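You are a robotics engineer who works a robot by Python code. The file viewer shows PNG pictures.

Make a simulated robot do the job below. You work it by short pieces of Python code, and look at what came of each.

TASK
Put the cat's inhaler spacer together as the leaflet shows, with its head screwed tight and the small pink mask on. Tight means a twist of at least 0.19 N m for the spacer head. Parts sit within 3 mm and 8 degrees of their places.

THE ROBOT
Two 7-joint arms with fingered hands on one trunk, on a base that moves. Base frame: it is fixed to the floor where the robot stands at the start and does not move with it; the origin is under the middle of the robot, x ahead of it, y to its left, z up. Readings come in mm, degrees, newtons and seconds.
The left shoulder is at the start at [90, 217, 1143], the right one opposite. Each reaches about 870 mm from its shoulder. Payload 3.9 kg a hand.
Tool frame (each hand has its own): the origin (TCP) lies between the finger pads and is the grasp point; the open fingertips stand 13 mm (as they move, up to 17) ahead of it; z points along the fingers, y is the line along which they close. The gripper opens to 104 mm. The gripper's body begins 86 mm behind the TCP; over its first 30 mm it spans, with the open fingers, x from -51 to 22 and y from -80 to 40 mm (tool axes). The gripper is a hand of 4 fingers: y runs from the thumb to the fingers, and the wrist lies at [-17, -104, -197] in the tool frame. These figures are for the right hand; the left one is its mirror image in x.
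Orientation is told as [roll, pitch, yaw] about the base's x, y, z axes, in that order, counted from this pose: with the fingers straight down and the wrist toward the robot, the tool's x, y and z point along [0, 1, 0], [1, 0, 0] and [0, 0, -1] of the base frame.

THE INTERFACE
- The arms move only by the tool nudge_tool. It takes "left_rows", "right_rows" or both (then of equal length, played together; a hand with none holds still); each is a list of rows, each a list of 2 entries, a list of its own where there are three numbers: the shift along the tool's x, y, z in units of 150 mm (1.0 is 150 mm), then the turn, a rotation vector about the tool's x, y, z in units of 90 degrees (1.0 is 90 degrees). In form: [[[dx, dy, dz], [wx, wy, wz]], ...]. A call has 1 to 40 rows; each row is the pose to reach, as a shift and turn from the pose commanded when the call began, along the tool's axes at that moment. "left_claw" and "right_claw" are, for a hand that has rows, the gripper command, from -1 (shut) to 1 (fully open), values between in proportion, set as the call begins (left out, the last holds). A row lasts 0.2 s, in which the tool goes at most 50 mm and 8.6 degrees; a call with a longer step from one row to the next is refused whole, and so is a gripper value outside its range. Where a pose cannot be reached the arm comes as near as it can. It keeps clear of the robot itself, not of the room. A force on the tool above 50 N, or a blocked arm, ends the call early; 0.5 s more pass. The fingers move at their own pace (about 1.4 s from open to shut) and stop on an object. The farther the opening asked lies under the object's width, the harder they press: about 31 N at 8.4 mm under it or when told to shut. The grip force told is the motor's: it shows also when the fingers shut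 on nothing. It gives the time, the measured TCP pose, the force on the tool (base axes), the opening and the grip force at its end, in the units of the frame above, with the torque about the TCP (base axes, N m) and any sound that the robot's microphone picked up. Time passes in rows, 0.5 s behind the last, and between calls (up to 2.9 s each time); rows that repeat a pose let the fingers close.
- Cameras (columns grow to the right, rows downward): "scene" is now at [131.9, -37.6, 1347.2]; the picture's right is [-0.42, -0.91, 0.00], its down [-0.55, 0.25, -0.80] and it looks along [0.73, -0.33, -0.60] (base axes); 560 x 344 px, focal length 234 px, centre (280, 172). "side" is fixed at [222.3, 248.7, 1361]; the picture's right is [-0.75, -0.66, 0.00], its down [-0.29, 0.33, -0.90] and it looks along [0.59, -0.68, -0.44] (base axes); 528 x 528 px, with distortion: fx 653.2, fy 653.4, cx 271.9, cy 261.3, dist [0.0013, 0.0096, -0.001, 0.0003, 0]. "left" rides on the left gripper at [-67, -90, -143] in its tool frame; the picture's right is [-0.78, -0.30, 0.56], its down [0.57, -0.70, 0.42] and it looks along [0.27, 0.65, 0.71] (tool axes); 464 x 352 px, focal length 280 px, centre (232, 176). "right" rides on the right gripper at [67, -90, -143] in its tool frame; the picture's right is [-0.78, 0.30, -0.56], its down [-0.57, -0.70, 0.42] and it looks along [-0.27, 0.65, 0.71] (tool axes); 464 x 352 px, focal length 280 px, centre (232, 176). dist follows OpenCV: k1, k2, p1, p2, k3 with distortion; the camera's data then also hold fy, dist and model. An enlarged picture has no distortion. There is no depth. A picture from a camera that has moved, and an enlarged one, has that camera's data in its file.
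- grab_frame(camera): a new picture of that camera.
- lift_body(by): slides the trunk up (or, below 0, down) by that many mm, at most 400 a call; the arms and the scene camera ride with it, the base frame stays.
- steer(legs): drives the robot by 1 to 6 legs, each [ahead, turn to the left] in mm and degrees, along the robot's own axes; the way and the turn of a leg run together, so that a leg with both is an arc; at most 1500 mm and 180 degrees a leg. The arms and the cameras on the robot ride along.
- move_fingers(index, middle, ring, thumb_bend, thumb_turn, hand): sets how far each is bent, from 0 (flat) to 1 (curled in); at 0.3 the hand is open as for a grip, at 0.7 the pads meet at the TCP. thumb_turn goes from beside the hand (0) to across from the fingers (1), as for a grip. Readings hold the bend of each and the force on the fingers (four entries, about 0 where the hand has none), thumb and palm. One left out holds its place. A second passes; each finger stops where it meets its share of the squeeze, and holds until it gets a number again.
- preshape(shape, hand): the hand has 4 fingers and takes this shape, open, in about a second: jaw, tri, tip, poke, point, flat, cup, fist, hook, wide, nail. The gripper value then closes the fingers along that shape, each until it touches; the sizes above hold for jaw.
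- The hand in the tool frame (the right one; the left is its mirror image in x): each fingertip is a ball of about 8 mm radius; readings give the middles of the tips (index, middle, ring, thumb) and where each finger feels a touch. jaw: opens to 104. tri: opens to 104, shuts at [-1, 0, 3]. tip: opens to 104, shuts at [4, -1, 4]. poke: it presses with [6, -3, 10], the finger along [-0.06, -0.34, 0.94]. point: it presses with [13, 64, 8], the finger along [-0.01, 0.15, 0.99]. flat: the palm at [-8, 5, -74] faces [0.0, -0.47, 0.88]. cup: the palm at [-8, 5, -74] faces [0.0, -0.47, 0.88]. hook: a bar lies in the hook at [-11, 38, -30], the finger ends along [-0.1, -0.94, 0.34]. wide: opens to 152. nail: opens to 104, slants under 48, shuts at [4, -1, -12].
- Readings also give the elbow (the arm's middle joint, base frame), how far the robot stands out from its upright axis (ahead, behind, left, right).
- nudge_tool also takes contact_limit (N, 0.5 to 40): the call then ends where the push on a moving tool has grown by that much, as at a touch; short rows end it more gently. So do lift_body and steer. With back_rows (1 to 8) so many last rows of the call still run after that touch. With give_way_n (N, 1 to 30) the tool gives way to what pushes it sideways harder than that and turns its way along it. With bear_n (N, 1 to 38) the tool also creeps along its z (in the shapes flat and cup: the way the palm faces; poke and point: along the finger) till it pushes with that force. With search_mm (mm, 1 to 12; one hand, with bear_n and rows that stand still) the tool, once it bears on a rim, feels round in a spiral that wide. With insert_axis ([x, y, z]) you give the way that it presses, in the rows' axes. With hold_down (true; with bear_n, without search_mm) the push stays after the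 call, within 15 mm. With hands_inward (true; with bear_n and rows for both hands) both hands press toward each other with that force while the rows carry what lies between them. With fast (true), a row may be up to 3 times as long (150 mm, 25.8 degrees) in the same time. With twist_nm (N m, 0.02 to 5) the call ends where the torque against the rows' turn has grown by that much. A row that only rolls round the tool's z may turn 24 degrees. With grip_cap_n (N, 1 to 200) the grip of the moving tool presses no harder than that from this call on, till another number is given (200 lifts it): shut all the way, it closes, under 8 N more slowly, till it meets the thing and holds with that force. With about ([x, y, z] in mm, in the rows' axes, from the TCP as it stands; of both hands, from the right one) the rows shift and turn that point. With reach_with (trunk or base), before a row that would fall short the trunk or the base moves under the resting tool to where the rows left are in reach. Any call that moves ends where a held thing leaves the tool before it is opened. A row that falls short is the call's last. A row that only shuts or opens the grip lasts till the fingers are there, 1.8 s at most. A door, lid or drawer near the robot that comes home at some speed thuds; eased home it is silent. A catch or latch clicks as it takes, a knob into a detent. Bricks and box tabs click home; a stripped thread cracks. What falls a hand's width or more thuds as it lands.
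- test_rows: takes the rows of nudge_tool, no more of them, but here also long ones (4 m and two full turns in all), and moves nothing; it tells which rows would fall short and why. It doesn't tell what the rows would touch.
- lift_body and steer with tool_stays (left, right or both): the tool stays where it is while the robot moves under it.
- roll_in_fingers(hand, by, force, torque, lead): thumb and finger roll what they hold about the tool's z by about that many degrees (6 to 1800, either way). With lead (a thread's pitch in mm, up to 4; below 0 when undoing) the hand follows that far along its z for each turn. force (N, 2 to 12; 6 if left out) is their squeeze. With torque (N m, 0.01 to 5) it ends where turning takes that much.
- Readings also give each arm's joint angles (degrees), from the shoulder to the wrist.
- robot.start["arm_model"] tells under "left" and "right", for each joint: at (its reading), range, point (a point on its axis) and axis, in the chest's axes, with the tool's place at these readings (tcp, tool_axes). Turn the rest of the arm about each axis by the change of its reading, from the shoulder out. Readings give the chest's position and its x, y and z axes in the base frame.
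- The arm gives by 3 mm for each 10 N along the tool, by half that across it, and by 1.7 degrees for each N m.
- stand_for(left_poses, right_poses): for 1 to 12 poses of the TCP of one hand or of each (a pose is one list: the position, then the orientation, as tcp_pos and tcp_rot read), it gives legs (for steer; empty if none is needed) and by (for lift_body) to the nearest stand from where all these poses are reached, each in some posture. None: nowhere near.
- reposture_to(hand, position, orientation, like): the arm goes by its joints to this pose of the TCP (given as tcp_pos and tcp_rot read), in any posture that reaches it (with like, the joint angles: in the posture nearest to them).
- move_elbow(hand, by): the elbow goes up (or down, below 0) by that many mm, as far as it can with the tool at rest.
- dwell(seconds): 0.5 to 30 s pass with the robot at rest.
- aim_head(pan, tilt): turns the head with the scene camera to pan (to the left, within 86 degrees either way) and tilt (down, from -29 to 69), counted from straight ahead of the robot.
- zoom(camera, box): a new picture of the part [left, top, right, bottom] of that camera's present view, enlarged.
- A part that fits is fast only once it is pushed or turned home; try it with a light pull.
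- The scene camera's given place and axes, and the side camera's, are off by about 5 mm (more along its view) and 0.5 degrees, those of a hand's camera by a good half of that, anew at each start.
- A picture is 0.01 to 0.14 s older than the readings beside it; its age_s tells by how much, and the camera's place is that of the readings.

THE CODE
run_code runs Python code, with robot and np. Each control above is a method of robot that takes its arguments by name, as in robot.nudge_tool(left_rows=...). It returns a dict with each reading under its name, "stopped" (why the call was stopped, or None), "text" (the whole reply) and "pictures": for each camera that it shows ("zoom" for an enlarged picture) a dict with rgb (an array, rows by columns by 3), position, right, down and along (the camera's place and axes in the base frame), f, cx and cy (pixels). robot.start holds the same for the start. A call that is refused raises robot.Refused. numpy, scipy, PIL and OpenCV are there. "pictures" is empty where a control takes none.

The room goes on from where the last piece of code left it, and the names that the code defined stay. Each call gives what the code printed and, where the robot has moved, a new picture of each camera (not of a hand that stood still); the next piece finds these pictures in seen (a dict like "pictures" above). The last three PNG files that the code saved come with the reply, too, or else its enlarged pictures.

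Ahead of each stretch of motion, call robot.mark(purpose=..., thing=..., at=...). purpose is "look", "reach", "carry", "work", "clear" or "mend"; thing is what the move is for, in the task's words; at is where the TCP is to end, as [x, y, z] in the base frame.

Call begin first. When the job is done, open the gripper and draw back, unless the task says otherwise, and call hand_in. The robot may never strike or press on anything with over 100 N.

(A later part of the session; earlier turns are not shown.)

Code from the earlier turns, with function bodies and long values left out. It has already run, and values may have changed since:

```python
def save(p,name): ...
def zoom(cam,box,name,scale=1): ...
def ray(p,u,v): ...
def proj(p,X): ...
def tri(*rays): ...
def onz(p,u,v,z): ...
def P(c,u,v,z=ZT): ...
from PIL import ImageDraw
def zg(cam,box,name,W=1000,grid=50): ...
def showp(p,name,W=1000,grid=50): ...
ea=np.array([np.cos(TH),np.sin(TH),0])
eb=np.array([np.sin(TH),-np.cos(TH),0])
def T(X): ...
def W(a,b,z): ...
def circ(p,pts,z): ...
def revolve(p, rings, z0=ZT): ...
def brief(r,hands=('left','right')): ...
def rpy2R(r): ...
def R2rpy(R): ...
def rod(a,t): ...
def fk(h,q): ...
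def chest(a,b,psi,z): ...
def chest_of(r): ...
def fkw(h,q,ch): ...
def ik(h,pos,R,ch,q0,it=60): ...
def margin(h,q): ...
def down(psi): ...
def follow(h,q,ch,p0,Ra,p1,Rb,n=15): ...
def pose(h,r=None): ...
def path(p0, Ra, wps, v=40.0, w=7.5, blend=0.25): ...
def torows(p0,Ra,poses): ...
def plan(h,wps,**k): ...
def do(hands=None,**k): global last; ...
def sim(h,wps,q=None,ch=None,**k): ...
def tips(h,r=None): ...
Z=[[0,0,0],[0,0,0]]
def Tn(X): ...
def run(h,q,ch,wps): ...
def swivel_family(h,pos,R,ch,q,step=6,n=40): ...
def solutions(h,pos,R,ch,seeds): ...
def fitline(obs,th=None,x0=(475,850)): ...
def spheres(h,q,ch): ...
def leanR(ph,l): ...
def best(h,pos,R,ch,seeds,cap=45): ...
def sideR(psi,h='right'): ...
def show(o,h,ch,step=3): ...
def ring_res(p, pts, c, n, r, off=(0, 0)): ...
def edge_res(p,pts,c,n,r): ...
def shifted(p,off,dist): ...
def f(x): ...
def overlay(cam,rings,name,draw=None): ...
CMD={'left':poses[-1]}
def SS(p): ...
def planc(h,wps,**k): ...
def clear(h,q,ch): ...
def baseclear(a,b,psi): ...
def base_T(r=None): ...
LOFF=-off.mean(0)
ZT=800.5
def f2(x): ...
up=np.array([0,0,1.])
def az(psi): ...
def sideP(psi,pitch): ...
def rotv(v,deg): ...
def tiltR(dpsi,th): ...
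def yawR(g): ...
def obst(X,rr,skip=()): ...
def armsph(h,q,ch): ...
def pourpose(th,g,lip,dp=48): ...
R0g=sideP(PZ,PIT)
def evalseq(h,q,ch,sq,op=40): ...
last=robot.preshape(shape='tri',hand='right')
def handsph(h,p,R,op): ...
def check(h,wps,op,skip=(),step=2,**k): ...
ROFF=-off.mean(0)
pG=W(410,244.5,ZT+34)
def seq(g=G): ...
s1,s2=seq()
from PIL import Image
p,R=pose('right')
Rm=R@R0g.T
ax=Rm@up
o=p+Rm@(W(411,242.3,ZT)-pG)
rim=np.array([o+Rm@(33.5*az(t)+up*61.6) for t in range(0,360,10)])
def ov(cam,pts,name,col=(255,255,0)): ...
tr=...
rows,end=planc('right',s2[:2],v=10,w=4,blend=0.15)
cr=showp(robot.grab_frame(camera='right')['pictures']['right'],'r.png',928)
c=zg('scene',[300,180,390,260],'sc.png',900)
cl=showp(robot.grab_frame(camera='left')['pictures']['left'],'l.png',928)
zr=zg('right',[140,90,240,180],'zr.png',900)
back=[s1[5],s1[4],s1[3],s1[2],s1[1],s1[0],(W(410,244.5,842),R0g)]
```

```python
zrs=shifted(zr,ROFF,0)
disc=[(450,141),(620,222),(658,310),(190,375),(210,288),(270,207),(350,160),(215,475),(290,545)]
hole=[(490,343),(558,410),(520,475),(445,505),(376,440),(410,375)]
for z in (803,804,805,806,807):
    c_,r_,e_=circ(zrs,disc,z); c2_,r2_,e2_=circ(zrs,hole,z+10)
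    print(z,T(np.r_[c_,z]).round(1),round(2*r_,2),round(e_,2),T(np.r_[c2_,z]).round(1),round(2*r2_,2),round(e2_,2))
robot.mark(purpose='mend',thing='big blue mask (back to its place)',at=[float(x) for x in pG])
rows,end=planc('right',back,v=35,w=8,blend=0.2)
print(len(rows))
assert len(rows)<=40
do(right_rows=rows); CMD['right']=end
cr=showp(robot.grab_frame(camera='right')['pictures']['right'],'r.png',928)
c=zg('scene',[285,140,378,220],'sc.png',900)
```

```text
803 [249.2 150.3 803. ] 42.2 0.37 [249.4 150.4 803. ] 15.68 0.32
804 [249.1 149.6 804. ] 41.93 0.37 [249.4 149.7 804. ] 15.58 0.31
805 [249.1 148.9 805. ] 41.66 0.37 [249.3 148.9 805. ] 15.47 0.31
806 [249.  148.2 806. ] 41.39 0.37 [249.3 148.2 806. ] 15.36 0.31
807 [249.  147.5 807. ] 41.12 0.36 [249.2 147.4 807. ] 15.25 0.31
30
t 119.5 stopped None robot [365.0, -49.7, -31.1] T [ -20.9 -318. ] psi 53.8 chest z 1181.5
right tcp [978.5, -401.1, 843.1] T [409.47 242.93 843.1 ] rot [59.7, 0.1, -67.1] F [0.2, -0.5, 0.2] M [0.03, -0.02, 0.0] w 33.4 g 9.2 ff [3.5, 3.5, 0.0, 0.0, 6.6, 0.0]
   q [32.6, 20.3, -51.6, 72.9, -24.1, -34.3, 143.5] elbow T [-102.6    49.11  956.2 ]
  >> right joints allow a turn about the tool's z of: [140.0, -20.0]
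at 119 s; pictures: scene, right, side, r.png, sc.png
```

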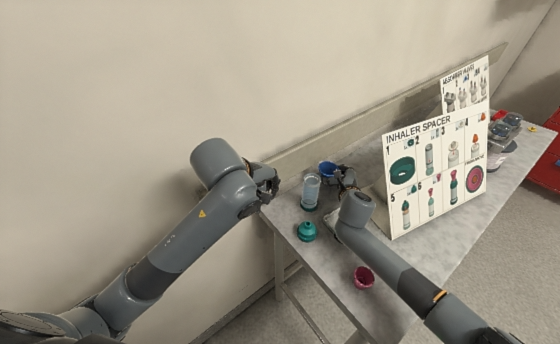

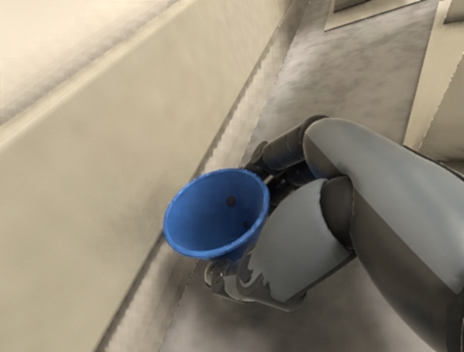

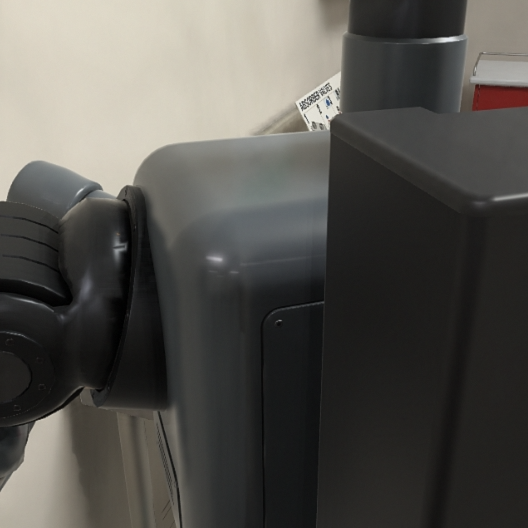

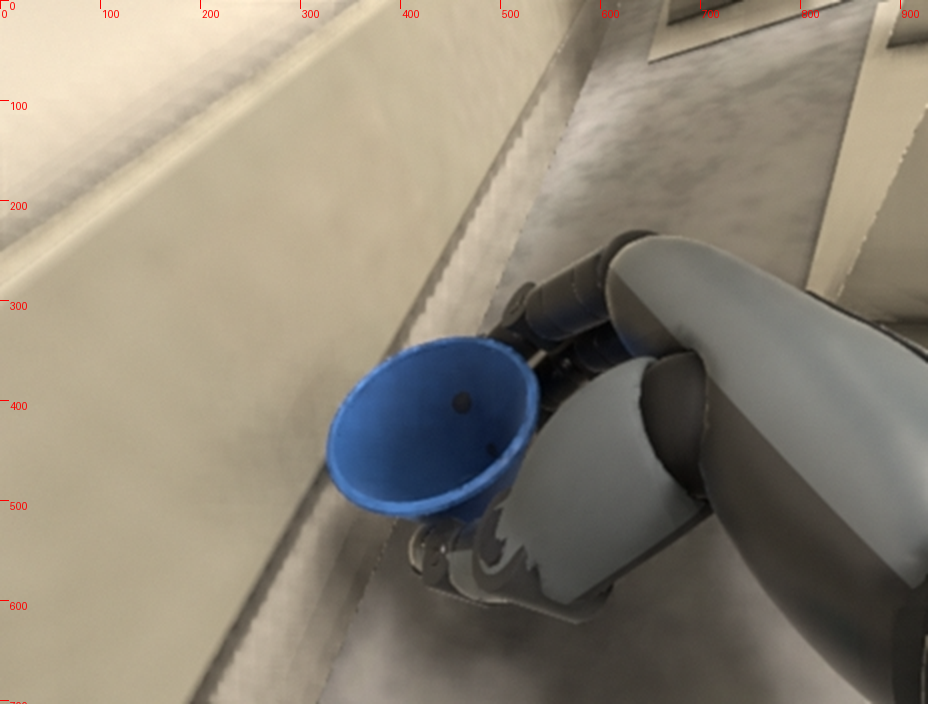

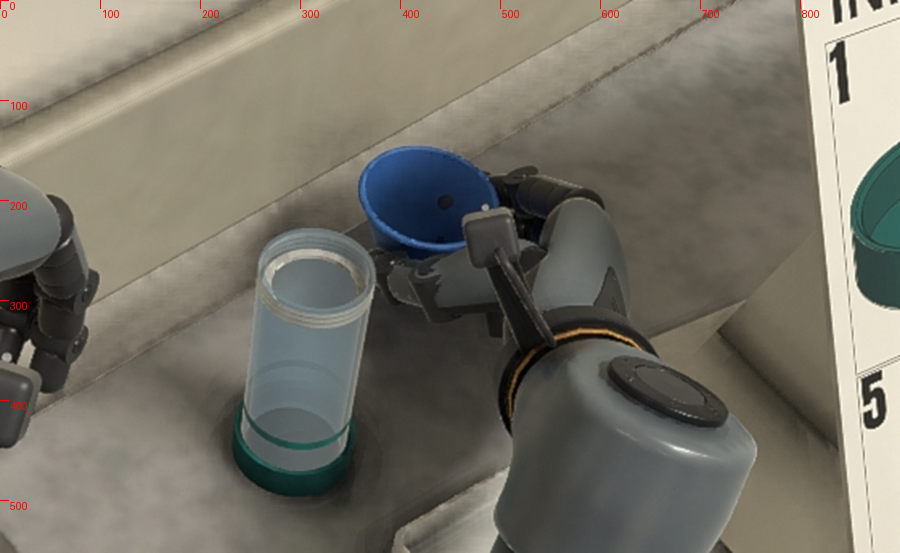

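```python
p0,Ra=CMD['right']
ps=[(p0-up*d,Ra) for d in (2,4,6,7.5,9,10.5,12)]
do(right_rows=torows(p0,Ra,ps),contact_limit=2.0)
CMD['right']=pose('right') if last['stopped'] else ps[-1]
cr=showp(robot.grab_frame(camera='right')['pictures']['right'],'r.png',928)
c=zg('scene',[305,150,355,195],'sc.png',900)
cl=zg('left',[260,0,400,110],'l.png',900)
```

```text
t 121.4 stopped None robot [365.0, -49.7, -31.1] T [ -20.9 -318. ] psi 53.8 chest z 1180.9
right tcp [977.0, -401.7, 830.9] T [407.85 242.91 830.9 ] rot [59.7, 0.1, -67.2] F [0.4, 0.4, -1.0] M [0.01, -0.02, 0.0] w 28.6 g 6.4 ff [4.0, 1.5, 0.1, 0.0, 5.2, 0.0]
   q [32.4, 19.8, -52.0, 70.6, -26.4, -32.9, 145.9] elbow T [-97.97  46.6  957.8 ]
  >> right joints allow a turn about the tool's z of: [140.0, -10.0]
at 121 s; pictures: scene, right, side, r.png, sc.png, l.png
```

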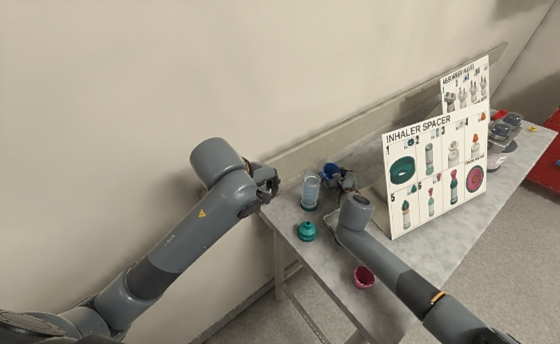

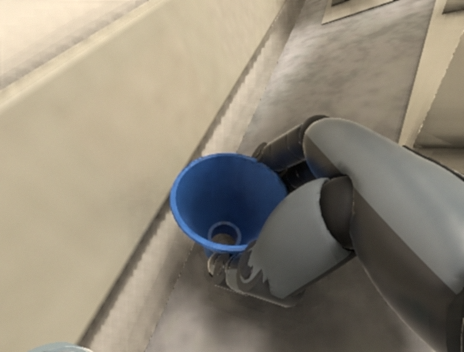

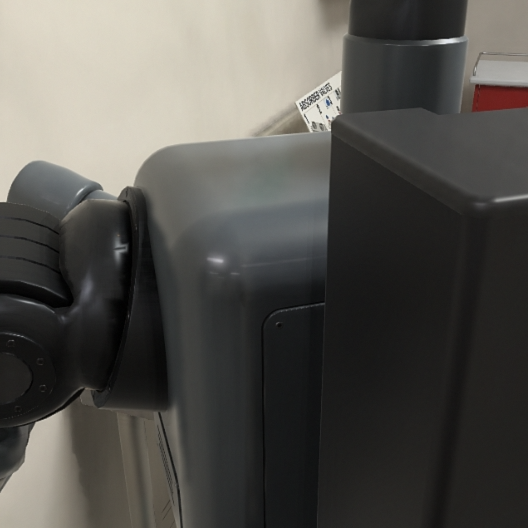

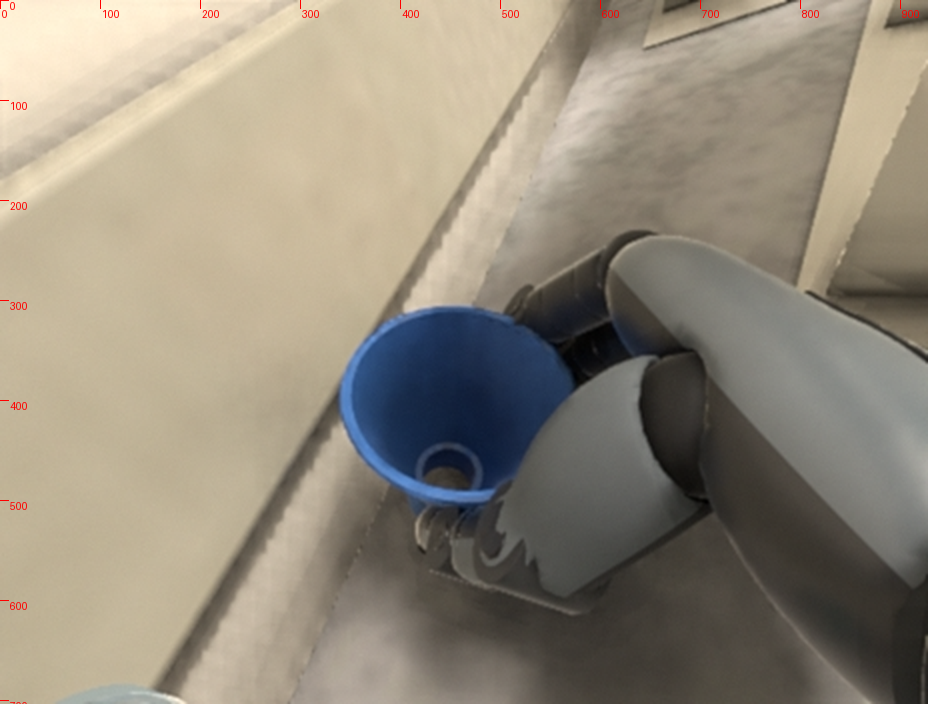

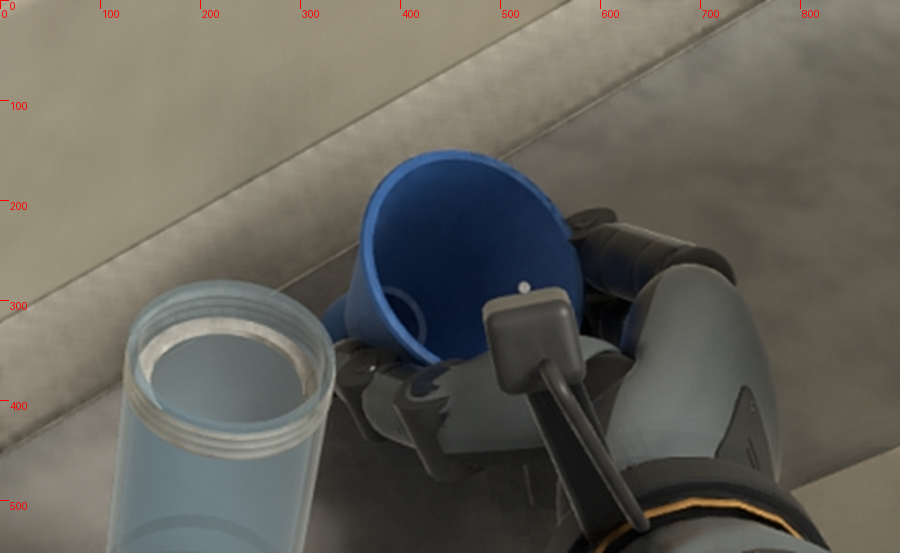

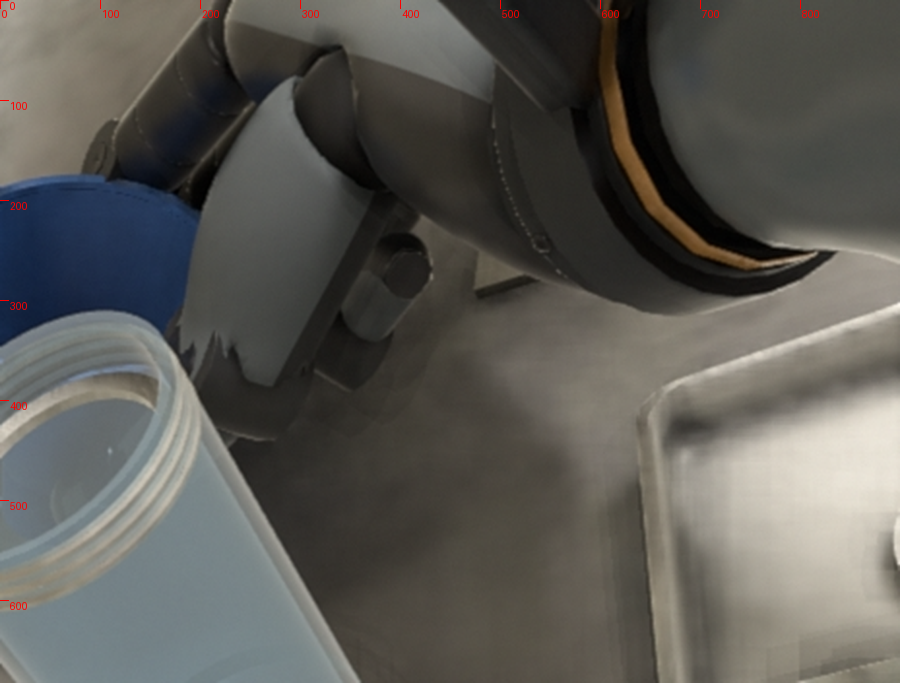

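```python
mr=zg('right',[160,140,300,280],'r.png',900)
ms=zg('scene',[316,155,346,185],'sc.png',900)
ml=zg('left',[220,10,320,110],'l.png',900)
print(last['text'])
```

```text
t: 121.4
left_tcp_pos: [852.5, -156.8, 938.4]
left_tcp_rot: [-0.1, -0.3, -43.4]
left_wrist_force: [0.3, 0.7, 0.4]
left_wrist_torque: [0.0, -0.01, 0.0]
left_gripper_width: 44.1
left_gripper_force: 0.0
left_shape: tri
left_bend: [0.52, 0.52, 0.95, 0.53, 1.0]
left_finger forces: [0.0, 0.0, 0.1, 0.0, 0.0, 0.1]
left_fingertips: [[-9.9, 30.8, 4.1], [10.8, 30.9, 4.2], [29.7, -7.1, -53.6], [0.0, -31.7, 3.5]]
left_joint angles: [8.3, 28.9, -21.6, 137.6, 17.6, -95.4, 28.5]
left_elbow: [665.7, 181.5, 930.8]
right_tcp_pos: [977.0, -401.7, 830.9]
right_tcp_rot: [59.7, 0.1, -67.2]
right_wrist_force: [0.4, 0.4, -1.0]
right_wrist_torque: [0.01, -0.02, 0.0]
right_gripper_width: 28.6
right_gripper_force: 6.4
right_shape: tri
right_bend: [0.58, 0.65, 1.0, 0.58, 1.0]
right_finger forces: [4.0, 1.5, 0.1, 0.0, 5.2, 0.0]
right_fingertips: [[9.5, 24.0, 3.8], [-10.7, 15.2, 3.2], [-30.1, -5.1, -64.2], [-0.3, -21.7, 1.8]]
right_touch: [[9.5, 18.8, 0.4], [-7.1, 11.0, 5.9], -, [1.4, -15.4, 0.7]]
right_joint angles: [32.4, 19.8, -52.0, 70.6, -26.4, -32.9, 145.9]
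right_elbow: [434.6, -415.8, 957.8]
right joints allow a turn about the tool's z of: [140.0, -10.0]
trunk travel left (down, up): [-634.0, 306.0]
robot x, y, heading: [365.0, -49.7, -31.1]
stands out: [749.0, 241.0, 425.0, 361.0]
chest position: [362.5, -44.2, 1180.9]
chest axes: [[0.8558, -0.5174, -0.0002], [0.5174, 0.8558, -0.0001], [0.0002, 0.0, 1.0]]
head pan, tilt: [14.9, 44.0]
at 121 s; pictures: r.png, sc.png, l.png
```

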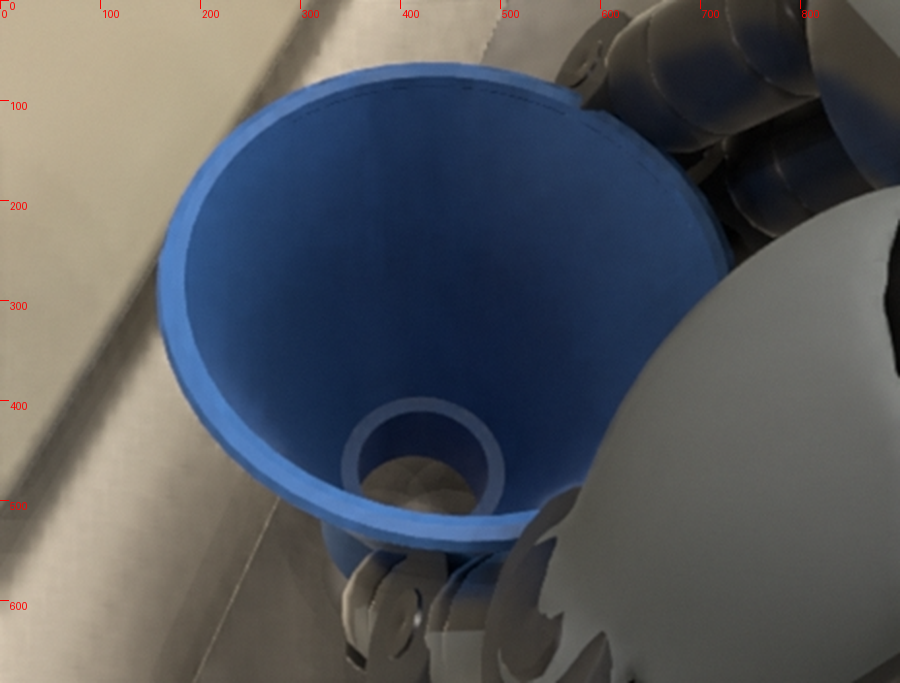

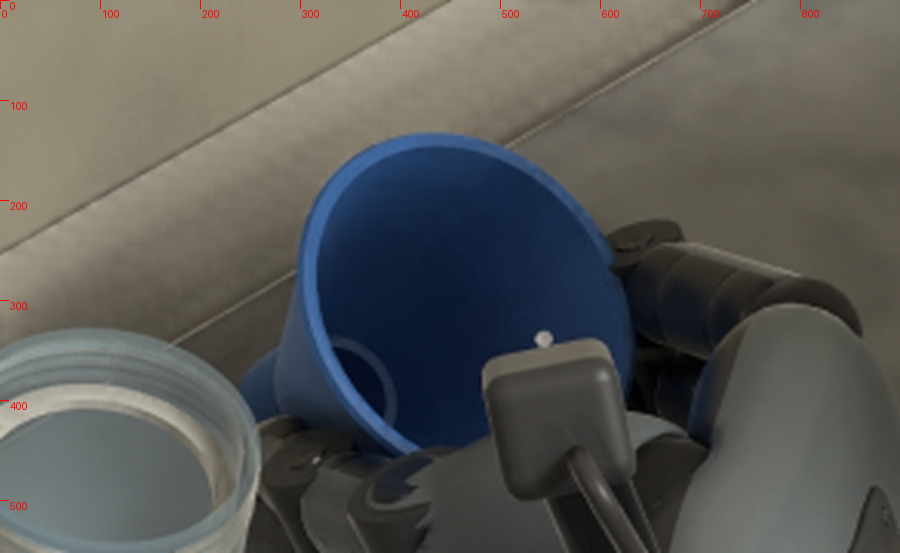

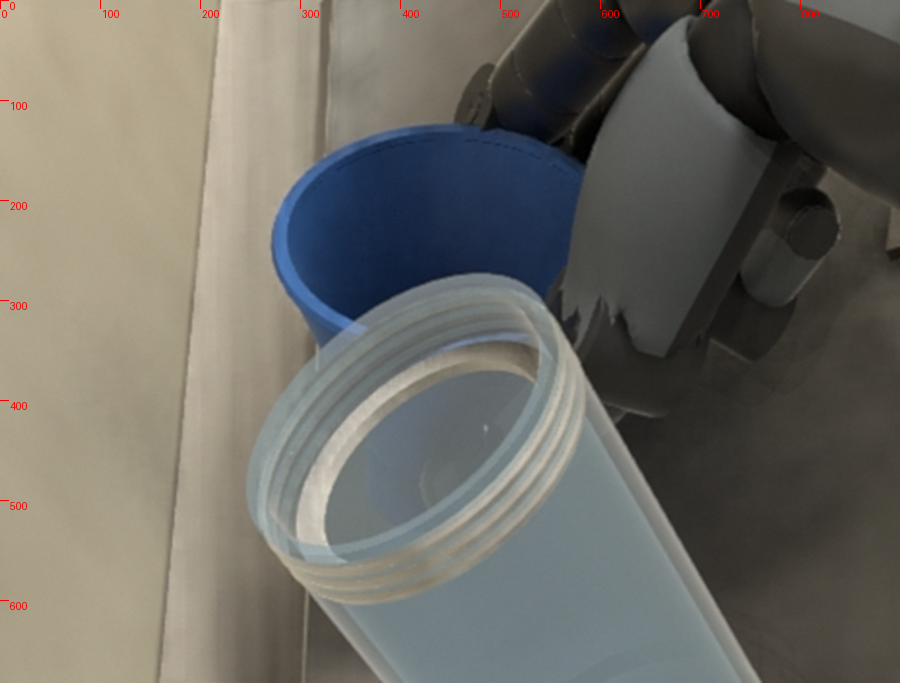

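```python
from scipy.optimize import least_squares
mrs=shifted(mr,ROFF,0); mls=shifted(ml,LOFF,0)
Rin=[(185,275),(200,195),(250,133),(330,90),(430,77),(520,88),(200,360),(250,435),(330,487),(420,512),(500,514)]
Nk=[(358,468),(380,425),(422,412),(468,428),(488,472)]
Nb=[(365,482),(412,456),(460,478)]
Sin=[(316,270),(335,195),(385,155),(440,147),(510,165),(570,215),(335,350),(380,415)]
Lin=[(287,240),(305,190),(360,153),(440,135),(300,280),(345,315)]
def res(x):
    c=x[:3]; n=x[3]*ea+x[4]*eb+up*np.sqrt(max(1e-6,1-x[3]**2-x[4]**2))
    r=ring_res(mrs,Rin,c,n,x[5])+ring_res(mrs,Nk,c-n*x[6],n,x[7])+ring_res(mrs,Nb,c-n*61.6,n,x[7])
    r+=ring_res(ms,Sin,c,n,x[5],x[8:10])+ring_res(mls,Lin,c,n,x[5],x[10:12])
    return np.r_[r,(x[8:10]-[-3,5])*0.1,x[10:12]*0.15,(x[5]-30.7)*0.3]
x0=np.r_[W(400,246,858),-0.4,0,31,46,9,-3,5,0,0]
s=least_squares(res,x0,diff_step=1e-4,x_scale=[1,1,1,.02,.02,1,1,1,1,1,1,1]); x=s.x
print(np.round(x,2),np.abs(s.fun).max())
n=x[3]*ea+x[4]*eb+up*np.sqrt(1-x[3]**2-x[4]**2); cR=x[:3]; cB=cR-61.6*n
print('rim',T(cR),'bottom',T(cB),'tilt',np.degrees(np.arccos(n[2])),'dir psi',np.degrees(np.arctan2(x[4],x[3])),'lowest',cB[2]-14*np.sqrt(1-n[2]**2))
overlay(mrs,[(cR,n,x[5]),(cR,n,33.5),(cR-n*x[6],n,x[7]),(cB,n,x[7]),(cB,n,14)],'r.png')
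p,R=pose('right')
for t in tips('right'): 
    d=t-cB; print('tip h',round(d@n,1),'r',round(np.linalg.norm(d-(d@n)*n),1),T(t).round(1))
for t in last['right_touch']:
    try:
        t=p+R@np.array(t,float); d=t-cB; print('touch h',round(d@n,1),'r',round(np.linalg.norm(d-(d@n)*n),1))
    except Exception as e: pass
```

```text
[ 965.74 -406.8   867.34   -0.5    -0.02   29.6    47.54    9.08    2.51
   -1.57    1.97   -1.7 ] 0.6569191721851061
rim [395.5  243.27 867.34] bottom [426.31 244.54 814.01] tilt 30.03818407017026 dir psi -177.63597714219043 lowest 807.0039488130653
tip h 24.7 r 23.0 [416.  266.9 837.1]
tip h 15.5 r 20.6 [405.2 258.1 820. ]
tip h 64.9 r 65.7 [337.2 237.9 837.3]
tip h 22.7 r 23.9 [409.2 221.2 829.8]
touch h 27.8 r 17.8
touch h 15.0 r 14.5
touch h 24.3 r 17.6
at 121 s; pictures: r.png
```

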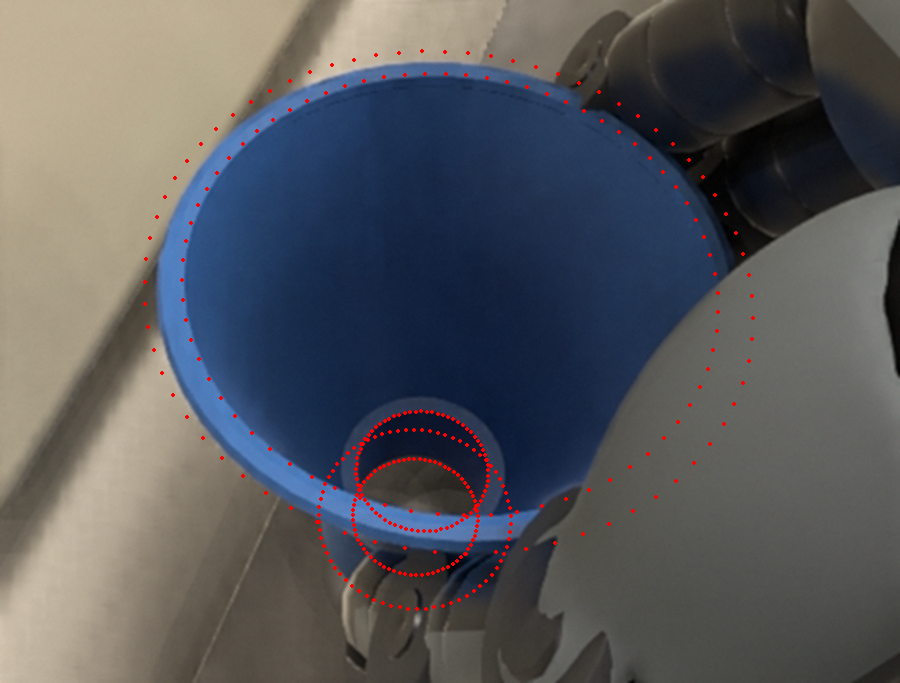

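```python
g=robot.grab_frame(camera='right')
print({k:g[k] for k in g if k.startswith('right_') and 'joint' not in k})
p,R=pose('right')
axr=np.cross(n,up); ang=np.degrees(np.arcsin(np.linalg.norm(axr))); axr/=np.linalg.norm(axr)
for tgt,gy in [((415,246),0),((415,255),0),((415,255),10),((415,255),-10)]:
    Rf=yawR(gy)@rotv(axr,ang)
    cT=W(tgt[0],tgt[1],cB[2]-3)
    pT=cT+Rf@(p-cB); RT=Rf@R
    print(tgt,gy,T(pT).round(1),R2rpy(RT).round(1))
    check('right',[(pT,RT),(pT-up*10,RT)],30,v=10,w=4)
    o=sim('right',[(pT,RT)],v=10,w=4); print(o[-1][0].round())
    p_,R_,_=fkw('right',o[-1][0],chest_of(last)); print('open',obst(*handsph('right',p_-up*10,R_,76)))
```

```text
{}
(415, 246) 0 [407.5 244.8 834.9] [ 29.7   1.3 -67.6]
[408. 244. 831.] m 28 e 0.0 {'tube': 28, 'table': 8, 'tray': 32} arm {'pink': 33}
[408. 244. 832.] m 36 e 0.0 {'tube': 25, 'table': 12} arm {}
[408. 244. 833.] m 44 e 0.0 {'tube': 22, 'table': 13} arm {}
[408. 245. 834.] m 45 e 0.0 {'tube': 18, 'table': 15} arm {}
[408. 245. 832.] m 43 e 0.0 {'tube': 16, 'table': 14} arm {'tube': 41}
[408. 245. 825.] m 42 e 0.0 {'tube': 15, 'table': 7} arm {'tube': 36}
[408. 245. 825.] m 42 e 0.0 {'tube': 15, 'table': 7} arm {'tube': 36}
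[ 49.  20. -60.  73.  10. -63. 115.]
open {'tube': 15, 'head': 93, 'pink': 160, 'orange': 203, 'wall': 48, 'leaf': 59, 'table': 6, 'tray': 55}
(415, 255) 0 [407.5 253.8 834.9] [ 29.7   1.3 -67.6]
[408. 244. 831.] m 28 e 0.0 {'tube': 28, 'table': 8, 'tray': 32} arm {'pink': 33}
[408. 246. 832.] m 36 e 0.0 {'tube': 27, 'table': 12} arm {}
[408. 249. 833.] m 44 e 0.0 {'tube': 26, 'table': 13} arm {}
[408. 251. 834.] m 45 e 0.0 {'tube': 25, 'table': 15} arm {}
[408. 254. 832.] m 43 e 0.0 {'tube': 24, 'table': 14} arm {'tube': 42}
[408. 254. 825.] m 43 e 0.0 {'tube': 21, 'table': 7} arm {'tube': 37}
[408. 254. 825.] m 43 e 0.0 {'tube': 21, 'table': 7} arm {'tube': 37}
[ 50.  20. -60.  71.  11. -62. 115.]
open {'tube': 21, 'head': 97, 'pink': 163, 'orange': 203, 'wall': 48, 'leaf': 51, 'table': 6, 'tray': 60}
(415, 255) 10 [407.8 252.5 834.9] [ 29.7   1.3 -77.6]
[408. 244. 831.] m 27 e 0.0 {'tube': 28, 'table': 8, 'tray': 32} arm {'pink': 33}
[408. 246. 832.] m 35 e 0.0 {'tube': 23, 'table': 11} arm {}
[408. 248. 833.] m 42 e 0.0 {'tube': 19, 'table': 13} arm {'tube': 42}
[408. 250. 834.] m 40 e 0.0 {'tube': 14, 'table': 15} arm {'tube': 35}
[408. 252. 832.] m 37 e 0.0 {'tube': 7, 'table': 14} arm {'tube': 31}
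[408. 253. 825.] m 37 e 0.0 {'tube': 3, 'table': 7} arm {'tube': 25}
[408. 253. 825.] m 37 e 0.0 {'tube': 3, 'table': 7} arm {'tube': 25}
[ 49.  14. -57.  67.   5. -70. 121.]
open {'tube': 3, 'head': 88, 'pink': 171, 'orange': 218, 'wall': 50, 'leaf': 77, 'table': 6, 'tray': 56}
(415, 255) -10 [407.4 255.1 834.9] [ 29.7   1.3 -57.6]
[408. 244. 831.] m 28 e 0.0 {'tube': 28, 'table': 8, 'tray': 32} arm {'pink': 33}
[408. 247. 832.] m 37 e 0.0 {'tube': 31, 'leaf': 39, 'table': 12} arm {'leaf': 43}
[408. 249. 833.] m 47 e 0.0 {'tube': 33, 'wall': 44, 'leaf': 32, 'table': 13} arm {'leaf': 37}
[408. 252. 834.] m 49 e 0.0 {'tube': 34, 'wall': 43, 'leaf': 27, 'table': 15} arm {'leaf': 32}
[407. 255. 832.] m 49 e 0.0 {'tube': 36, 'wall': 42, 'leaf': 25, 'table': 14} arm {'leaf': 29}
[407. 255. 825.] m 48 e 0.0 {'tube': 36, 'wall': 44, 'leaf': 24, 'table': 7} arm {'leaf': 29}
[407. 255. 825.] m 48 e 0.0 {'tube': 36, 'wall': 44, 'leaf': 24, 'table': 7} arm {'leaf': 29}
[ 53.  26. -65.  74.  19. -53. 108.]
open {'tube': 34, 'head': 110, 'pink': 162, 'orange': 193, 'wall': 40, 'leaf': 24, 'table': 6, 'tray': 65}
at 121 s; pictures: none, as the robot has not moved
```

```python
p0,Ra=CMD['right']
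wps=[]
for f in (0.33,0.66,1.0):
    Rf=yawR(-3*f)@rotv(axr,ang*f); cT=cB+(W(414,249,cB[2]-4)-cB)*f
    wps.append((cT+Rf@(p0-cB),Rf@Ra))
robot.mark(purpose='mend',thing='big blue mask (right it and set it down)',at=[float(x) for x in wps[-1][0]])
rows,end=planc('right',wps,v=10,w=4,blend=0.1)
do(right_rows=rows,contact_limit=4)
CMD['right']=pose('right') if last['stopped'] else end
print(last['right_fingertips'],last['right_touch'])
mr=zg('right',[160,140,300,280],'r.png',900)
ms=zg('scene',[316,155,346,185],'sc.png',900)
ml=zg('left',[220,10,320,110],'l.png',900)
```

```text
t 123.9 stopped None robot [365.0, -49.7, -31.1] T [ -20.9 -318. ] psi 53.8 chest z 1181.9
right tcp [978.9, -405.9, 832.6] T [407.98 247.52 832.6 ] rot [29.6, 1.1, -64.4] F [0.5, 1.0, 0.6] M [0.02, 0.0, 0.03] w 24.1 g 6.1 ff [4.2, 1.6, 0.1, 0.0, 5.2, 0.1]
   q [49.3, 21.3, -61.0, 73.0, 11.9, -60.2, 112.6] elbow T [ -53.97   88.86 1017.6 ]
  >> right joints allow a turn about the tool's z of: [70.0, -120.0]
[[9.5, 22.6, 4.2], [-10.3, 13.7, 4.2], [-30.1, -5.1, -64.2], [-0.1, -23.9, 2.7]] [[8.8, 18.5, 1.4], [-7.0, 9.7, 6.5], None, [2.0, -16.8, 1.4]]
at 124 s; pictures: scene, right, side, r.png, sc.png, l.png
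```

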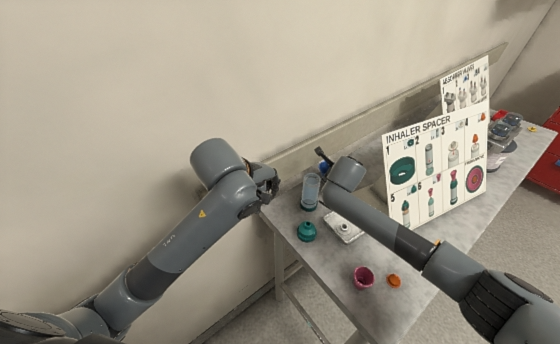

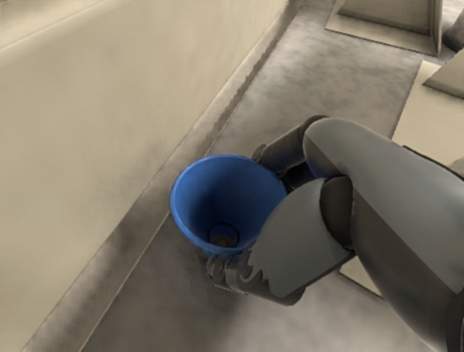

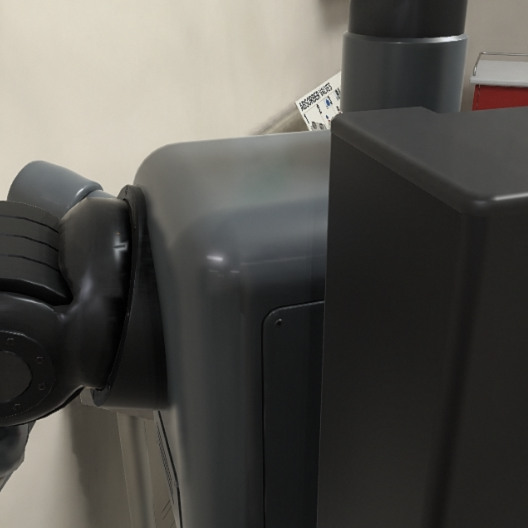

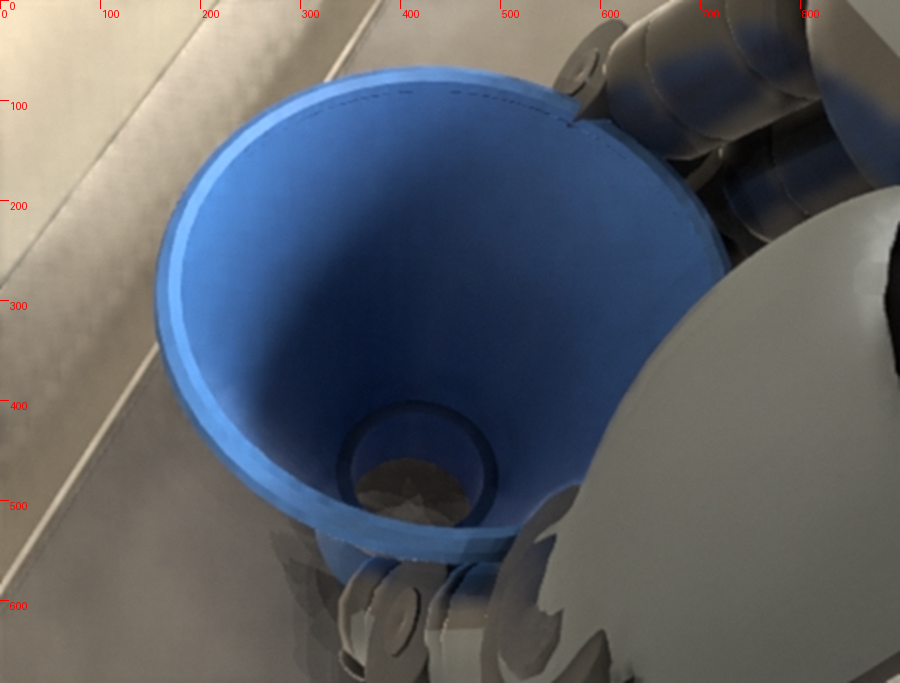

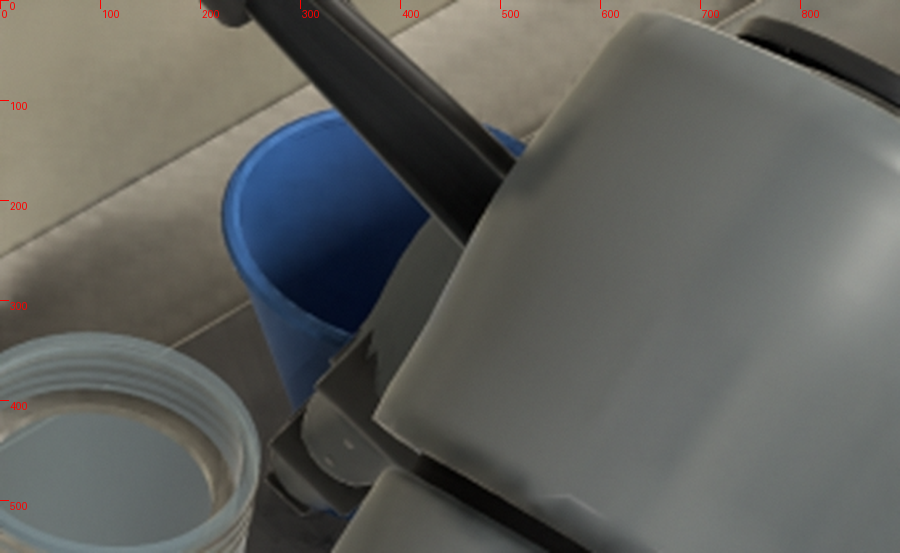

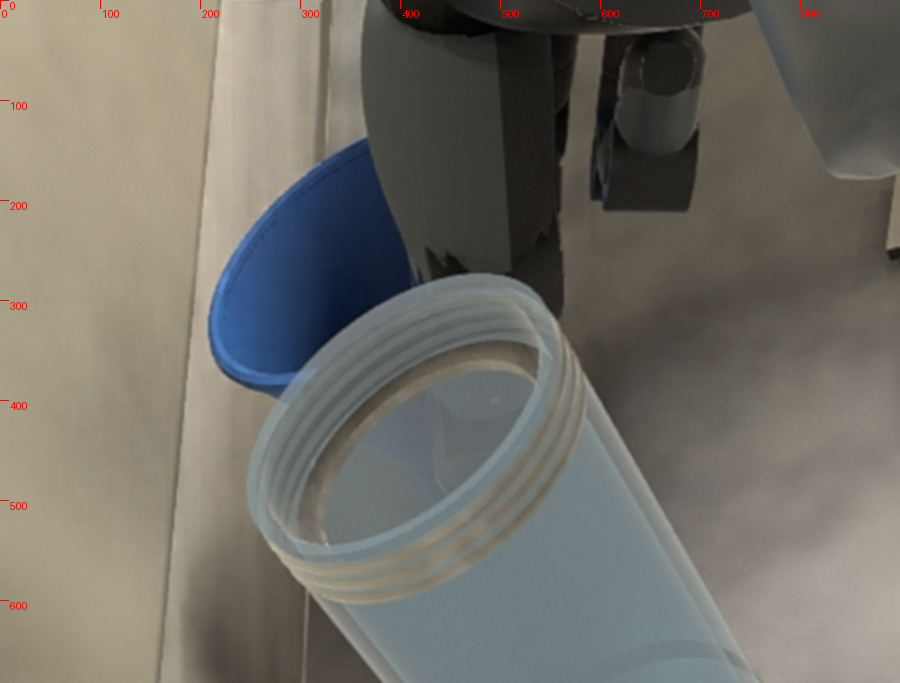

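```python
mrs=shifted(mr,ROFF,0); mls=shifted(ml,LOFF,0)
Rin=[(182,290),(200,200),(250,137),(330,95),(430,81),(520,93),(200,375),(250,445),(330,497),(420,522),(500,526)]
Nk=[(352,470),(375,428),(416,414),(462,432),(482,475)]
Nb=[(358,485),(405,458),(455,482)]
Sin=[(240,205),(262,160),(300,128),(250,255),(290,305),(340,330)]
Lin=[(222,320),(250,245),(310,183),(360,150),(240,368),(285,374)]
xp=x.copy()
def res2(x):
    c=x[:3]; n=x[3]*ea+x[4]*eb+up*np.sqrt(max(1e-6,1-x[3]**2-x[4]**2))
    r=ring_res(mrs,Rin,c,n,x[5])+ring_res(mrs,Nk,c-n*x[6],n,x[7])+ring_res(mrs,Nb,c-n*61.6,n,x[7])
    r+=ring_res(ms,Sin,c,n,x[5],x[8:10])+ring_res(mls,Lin,c,n,x[5],x[10:12])
    return np.r_[r,(x[8:12]-xp[8:12])*0.3,(x[5]-xp[5])*0.3]
x0=np.r_[W(414,249,870),0.01,0.01,xp[5:]]
s=least_squares(res2,x0,diff_step=1e-4,x_scale=[1,1,1,.02,.02,1,1,1,1,1,1,1]); x=s.x
print(np.round(x,2),np.abs(s.fun).max())
n=x[3]*ea+x[4]*eb+up*np.sqrt(1-x[3]**2-x[4]**2); cR=x[:3]; cB=cR-61.6*n
print('rim',T(cR),'bottom',T(cB),'tilt',np.degrees(np.arccos(n[2])),'dir psi',np.degrees(np.arctan2(x[4],x[3])),'lowest',cB[2]-14*np.sqrt(1-n[2]**2))
print([T(t).round(1) for t in tips('right')]); print(T(CMD['right'][0]))
```

```text
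[ 986.1  -405.27  868.32   -0.02   -0.01   30.18   47.81    8.98    2.23
   -1.49    1.51   -2.  ] 0.5106173195798613
rim [414.87 249.71 868.32] bottom [415.87 250.24 806.73] tilt 1.051480807500404 dir psi -152.07134452106425 lowest 806.4750410009975
[array([419.5, 269.6, 833.2]), array([401.8, 261.4, 823.6]), array([350. , 246.1, 873.6]), array([408. , 223.5, 830.7])]
[407.9  249.7  832.01]
at 124 s; pictures: none, as the robot has not moved
```

```python
p0,Ra=CMD['right']
ps=[(p0-up*d,Ra) for d in (1.5,3,4.3,5.3,6)]
do(right_rows=torows(p0,Ra,ps),contact_limit=1.5)
CMD['right']=pose('right') if last['stopped'] else ps[-1]
mr=zg('right',[160,140,300,280],'r0.png',900)
print(last['right_fingertips'],last['right_touch'])
```

```text
t 125.4 stopped None robot [365.0, -49.7, -31.1] T [ -20.9 -318. ] psi 53.8 chest z 1181.9
right tcp [978.2, -406.9, 826.6] T [406.95 248.17 826.6 ] rot [29.7, 1.1, -64.4] F [0.1, 0.0, -0.8] M [-0.01, 0.01, 0.02] w 25.3 g 7.0 ff [4.0, 1.7, 0.1, 0.0, 5.1, 0.0]
   q [49.0, 21.0, -61.3, 72.1, 11.4, -59.5, 113.0] elbow T [ -50.49   88.58 1014.4 ]
  >> right joints allow a turn about the tool's z of: [70.0, -110.0]
[[9.5, 22.6, 4.2], [-10.3, 13.7, 4.2], [-30.1, -5.1, -64.2], [-0.5, -22.4, 1.8]] [[8.7, 16.9, 2.7], [-7.2, 10.6, 6.2], None, [1.7, -17.2, 1.1]]
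at 125 s; pictures: scene, right, side, r0.png
```

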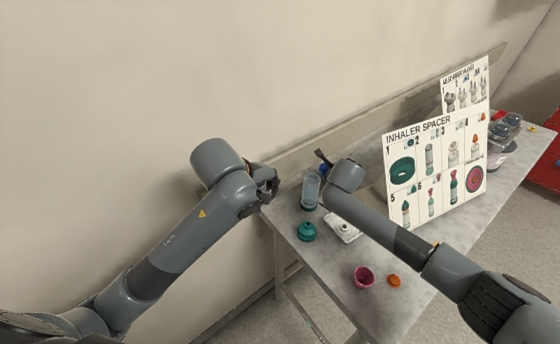

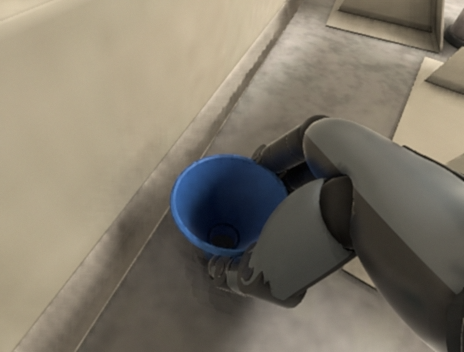

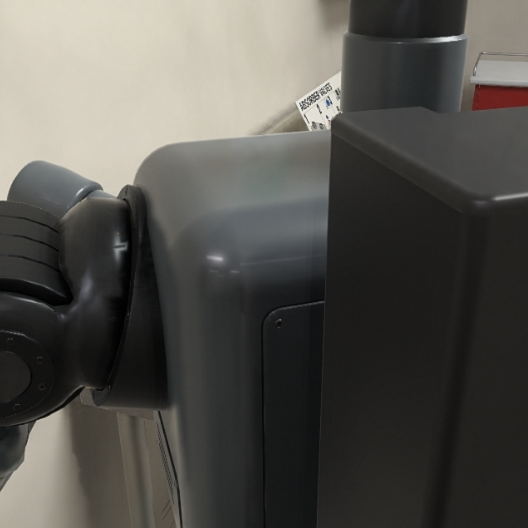

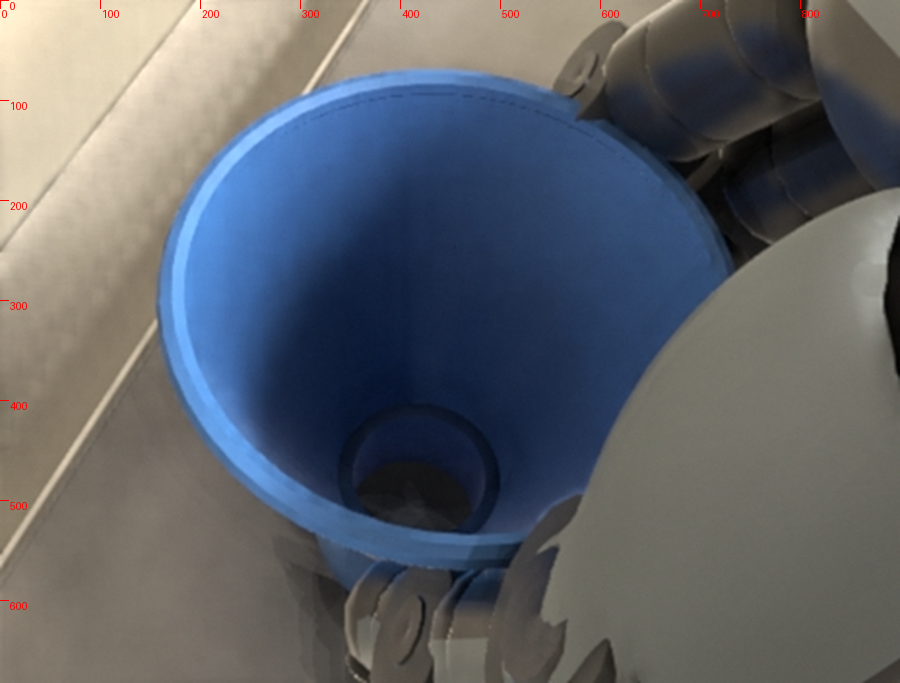

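```python
robot.mark(purpose='clear',thing='big blue mask',at=[float(x) for x in W(325,145,1000)])
do(right_rows=[Z],right_claw=0.65)
cr=showp(robot.grab_frame(camera='right')['pictures']['right'],'r.png',928)
ms=zg('scene',[305,145,355,195],'sc.png',900)
print(last['right_fingertips'])
```

```text
t 126.9 stopped None robot [365.0, -49.7, -31.1] T [ -20.9 -318. ] psi 53.8 chest z 1181.9
right tcp [978.7, -406.7, 826.6] T [407.49 248.18 826.6 ] rot [29.7, 1.1, -64.4] F [-0.4, 0.9, -0.4] M [0.03, -0.02, 0.02] w 87.2 g 0.1 ff [0.0, 0.0, 0.0, 0.0, 0.1, 0.0]
   q [49.0, 20.9, -61.3, 72.0, 11.4, -59.4, 112.9] elbow T [ -50.49   88.58 1014.4 ]
  >> right joints allow a turn about the tool's z of: [70.0, -110.0]
[[12.0, 51.2, 3.7], [-10.9, 51.3, 3.7], [-30.2, -7.2, -54.0], [-0.6, -52.0, 2.8]]
at 127 s; pictures: scene, right, side, r.png, sc.png
```

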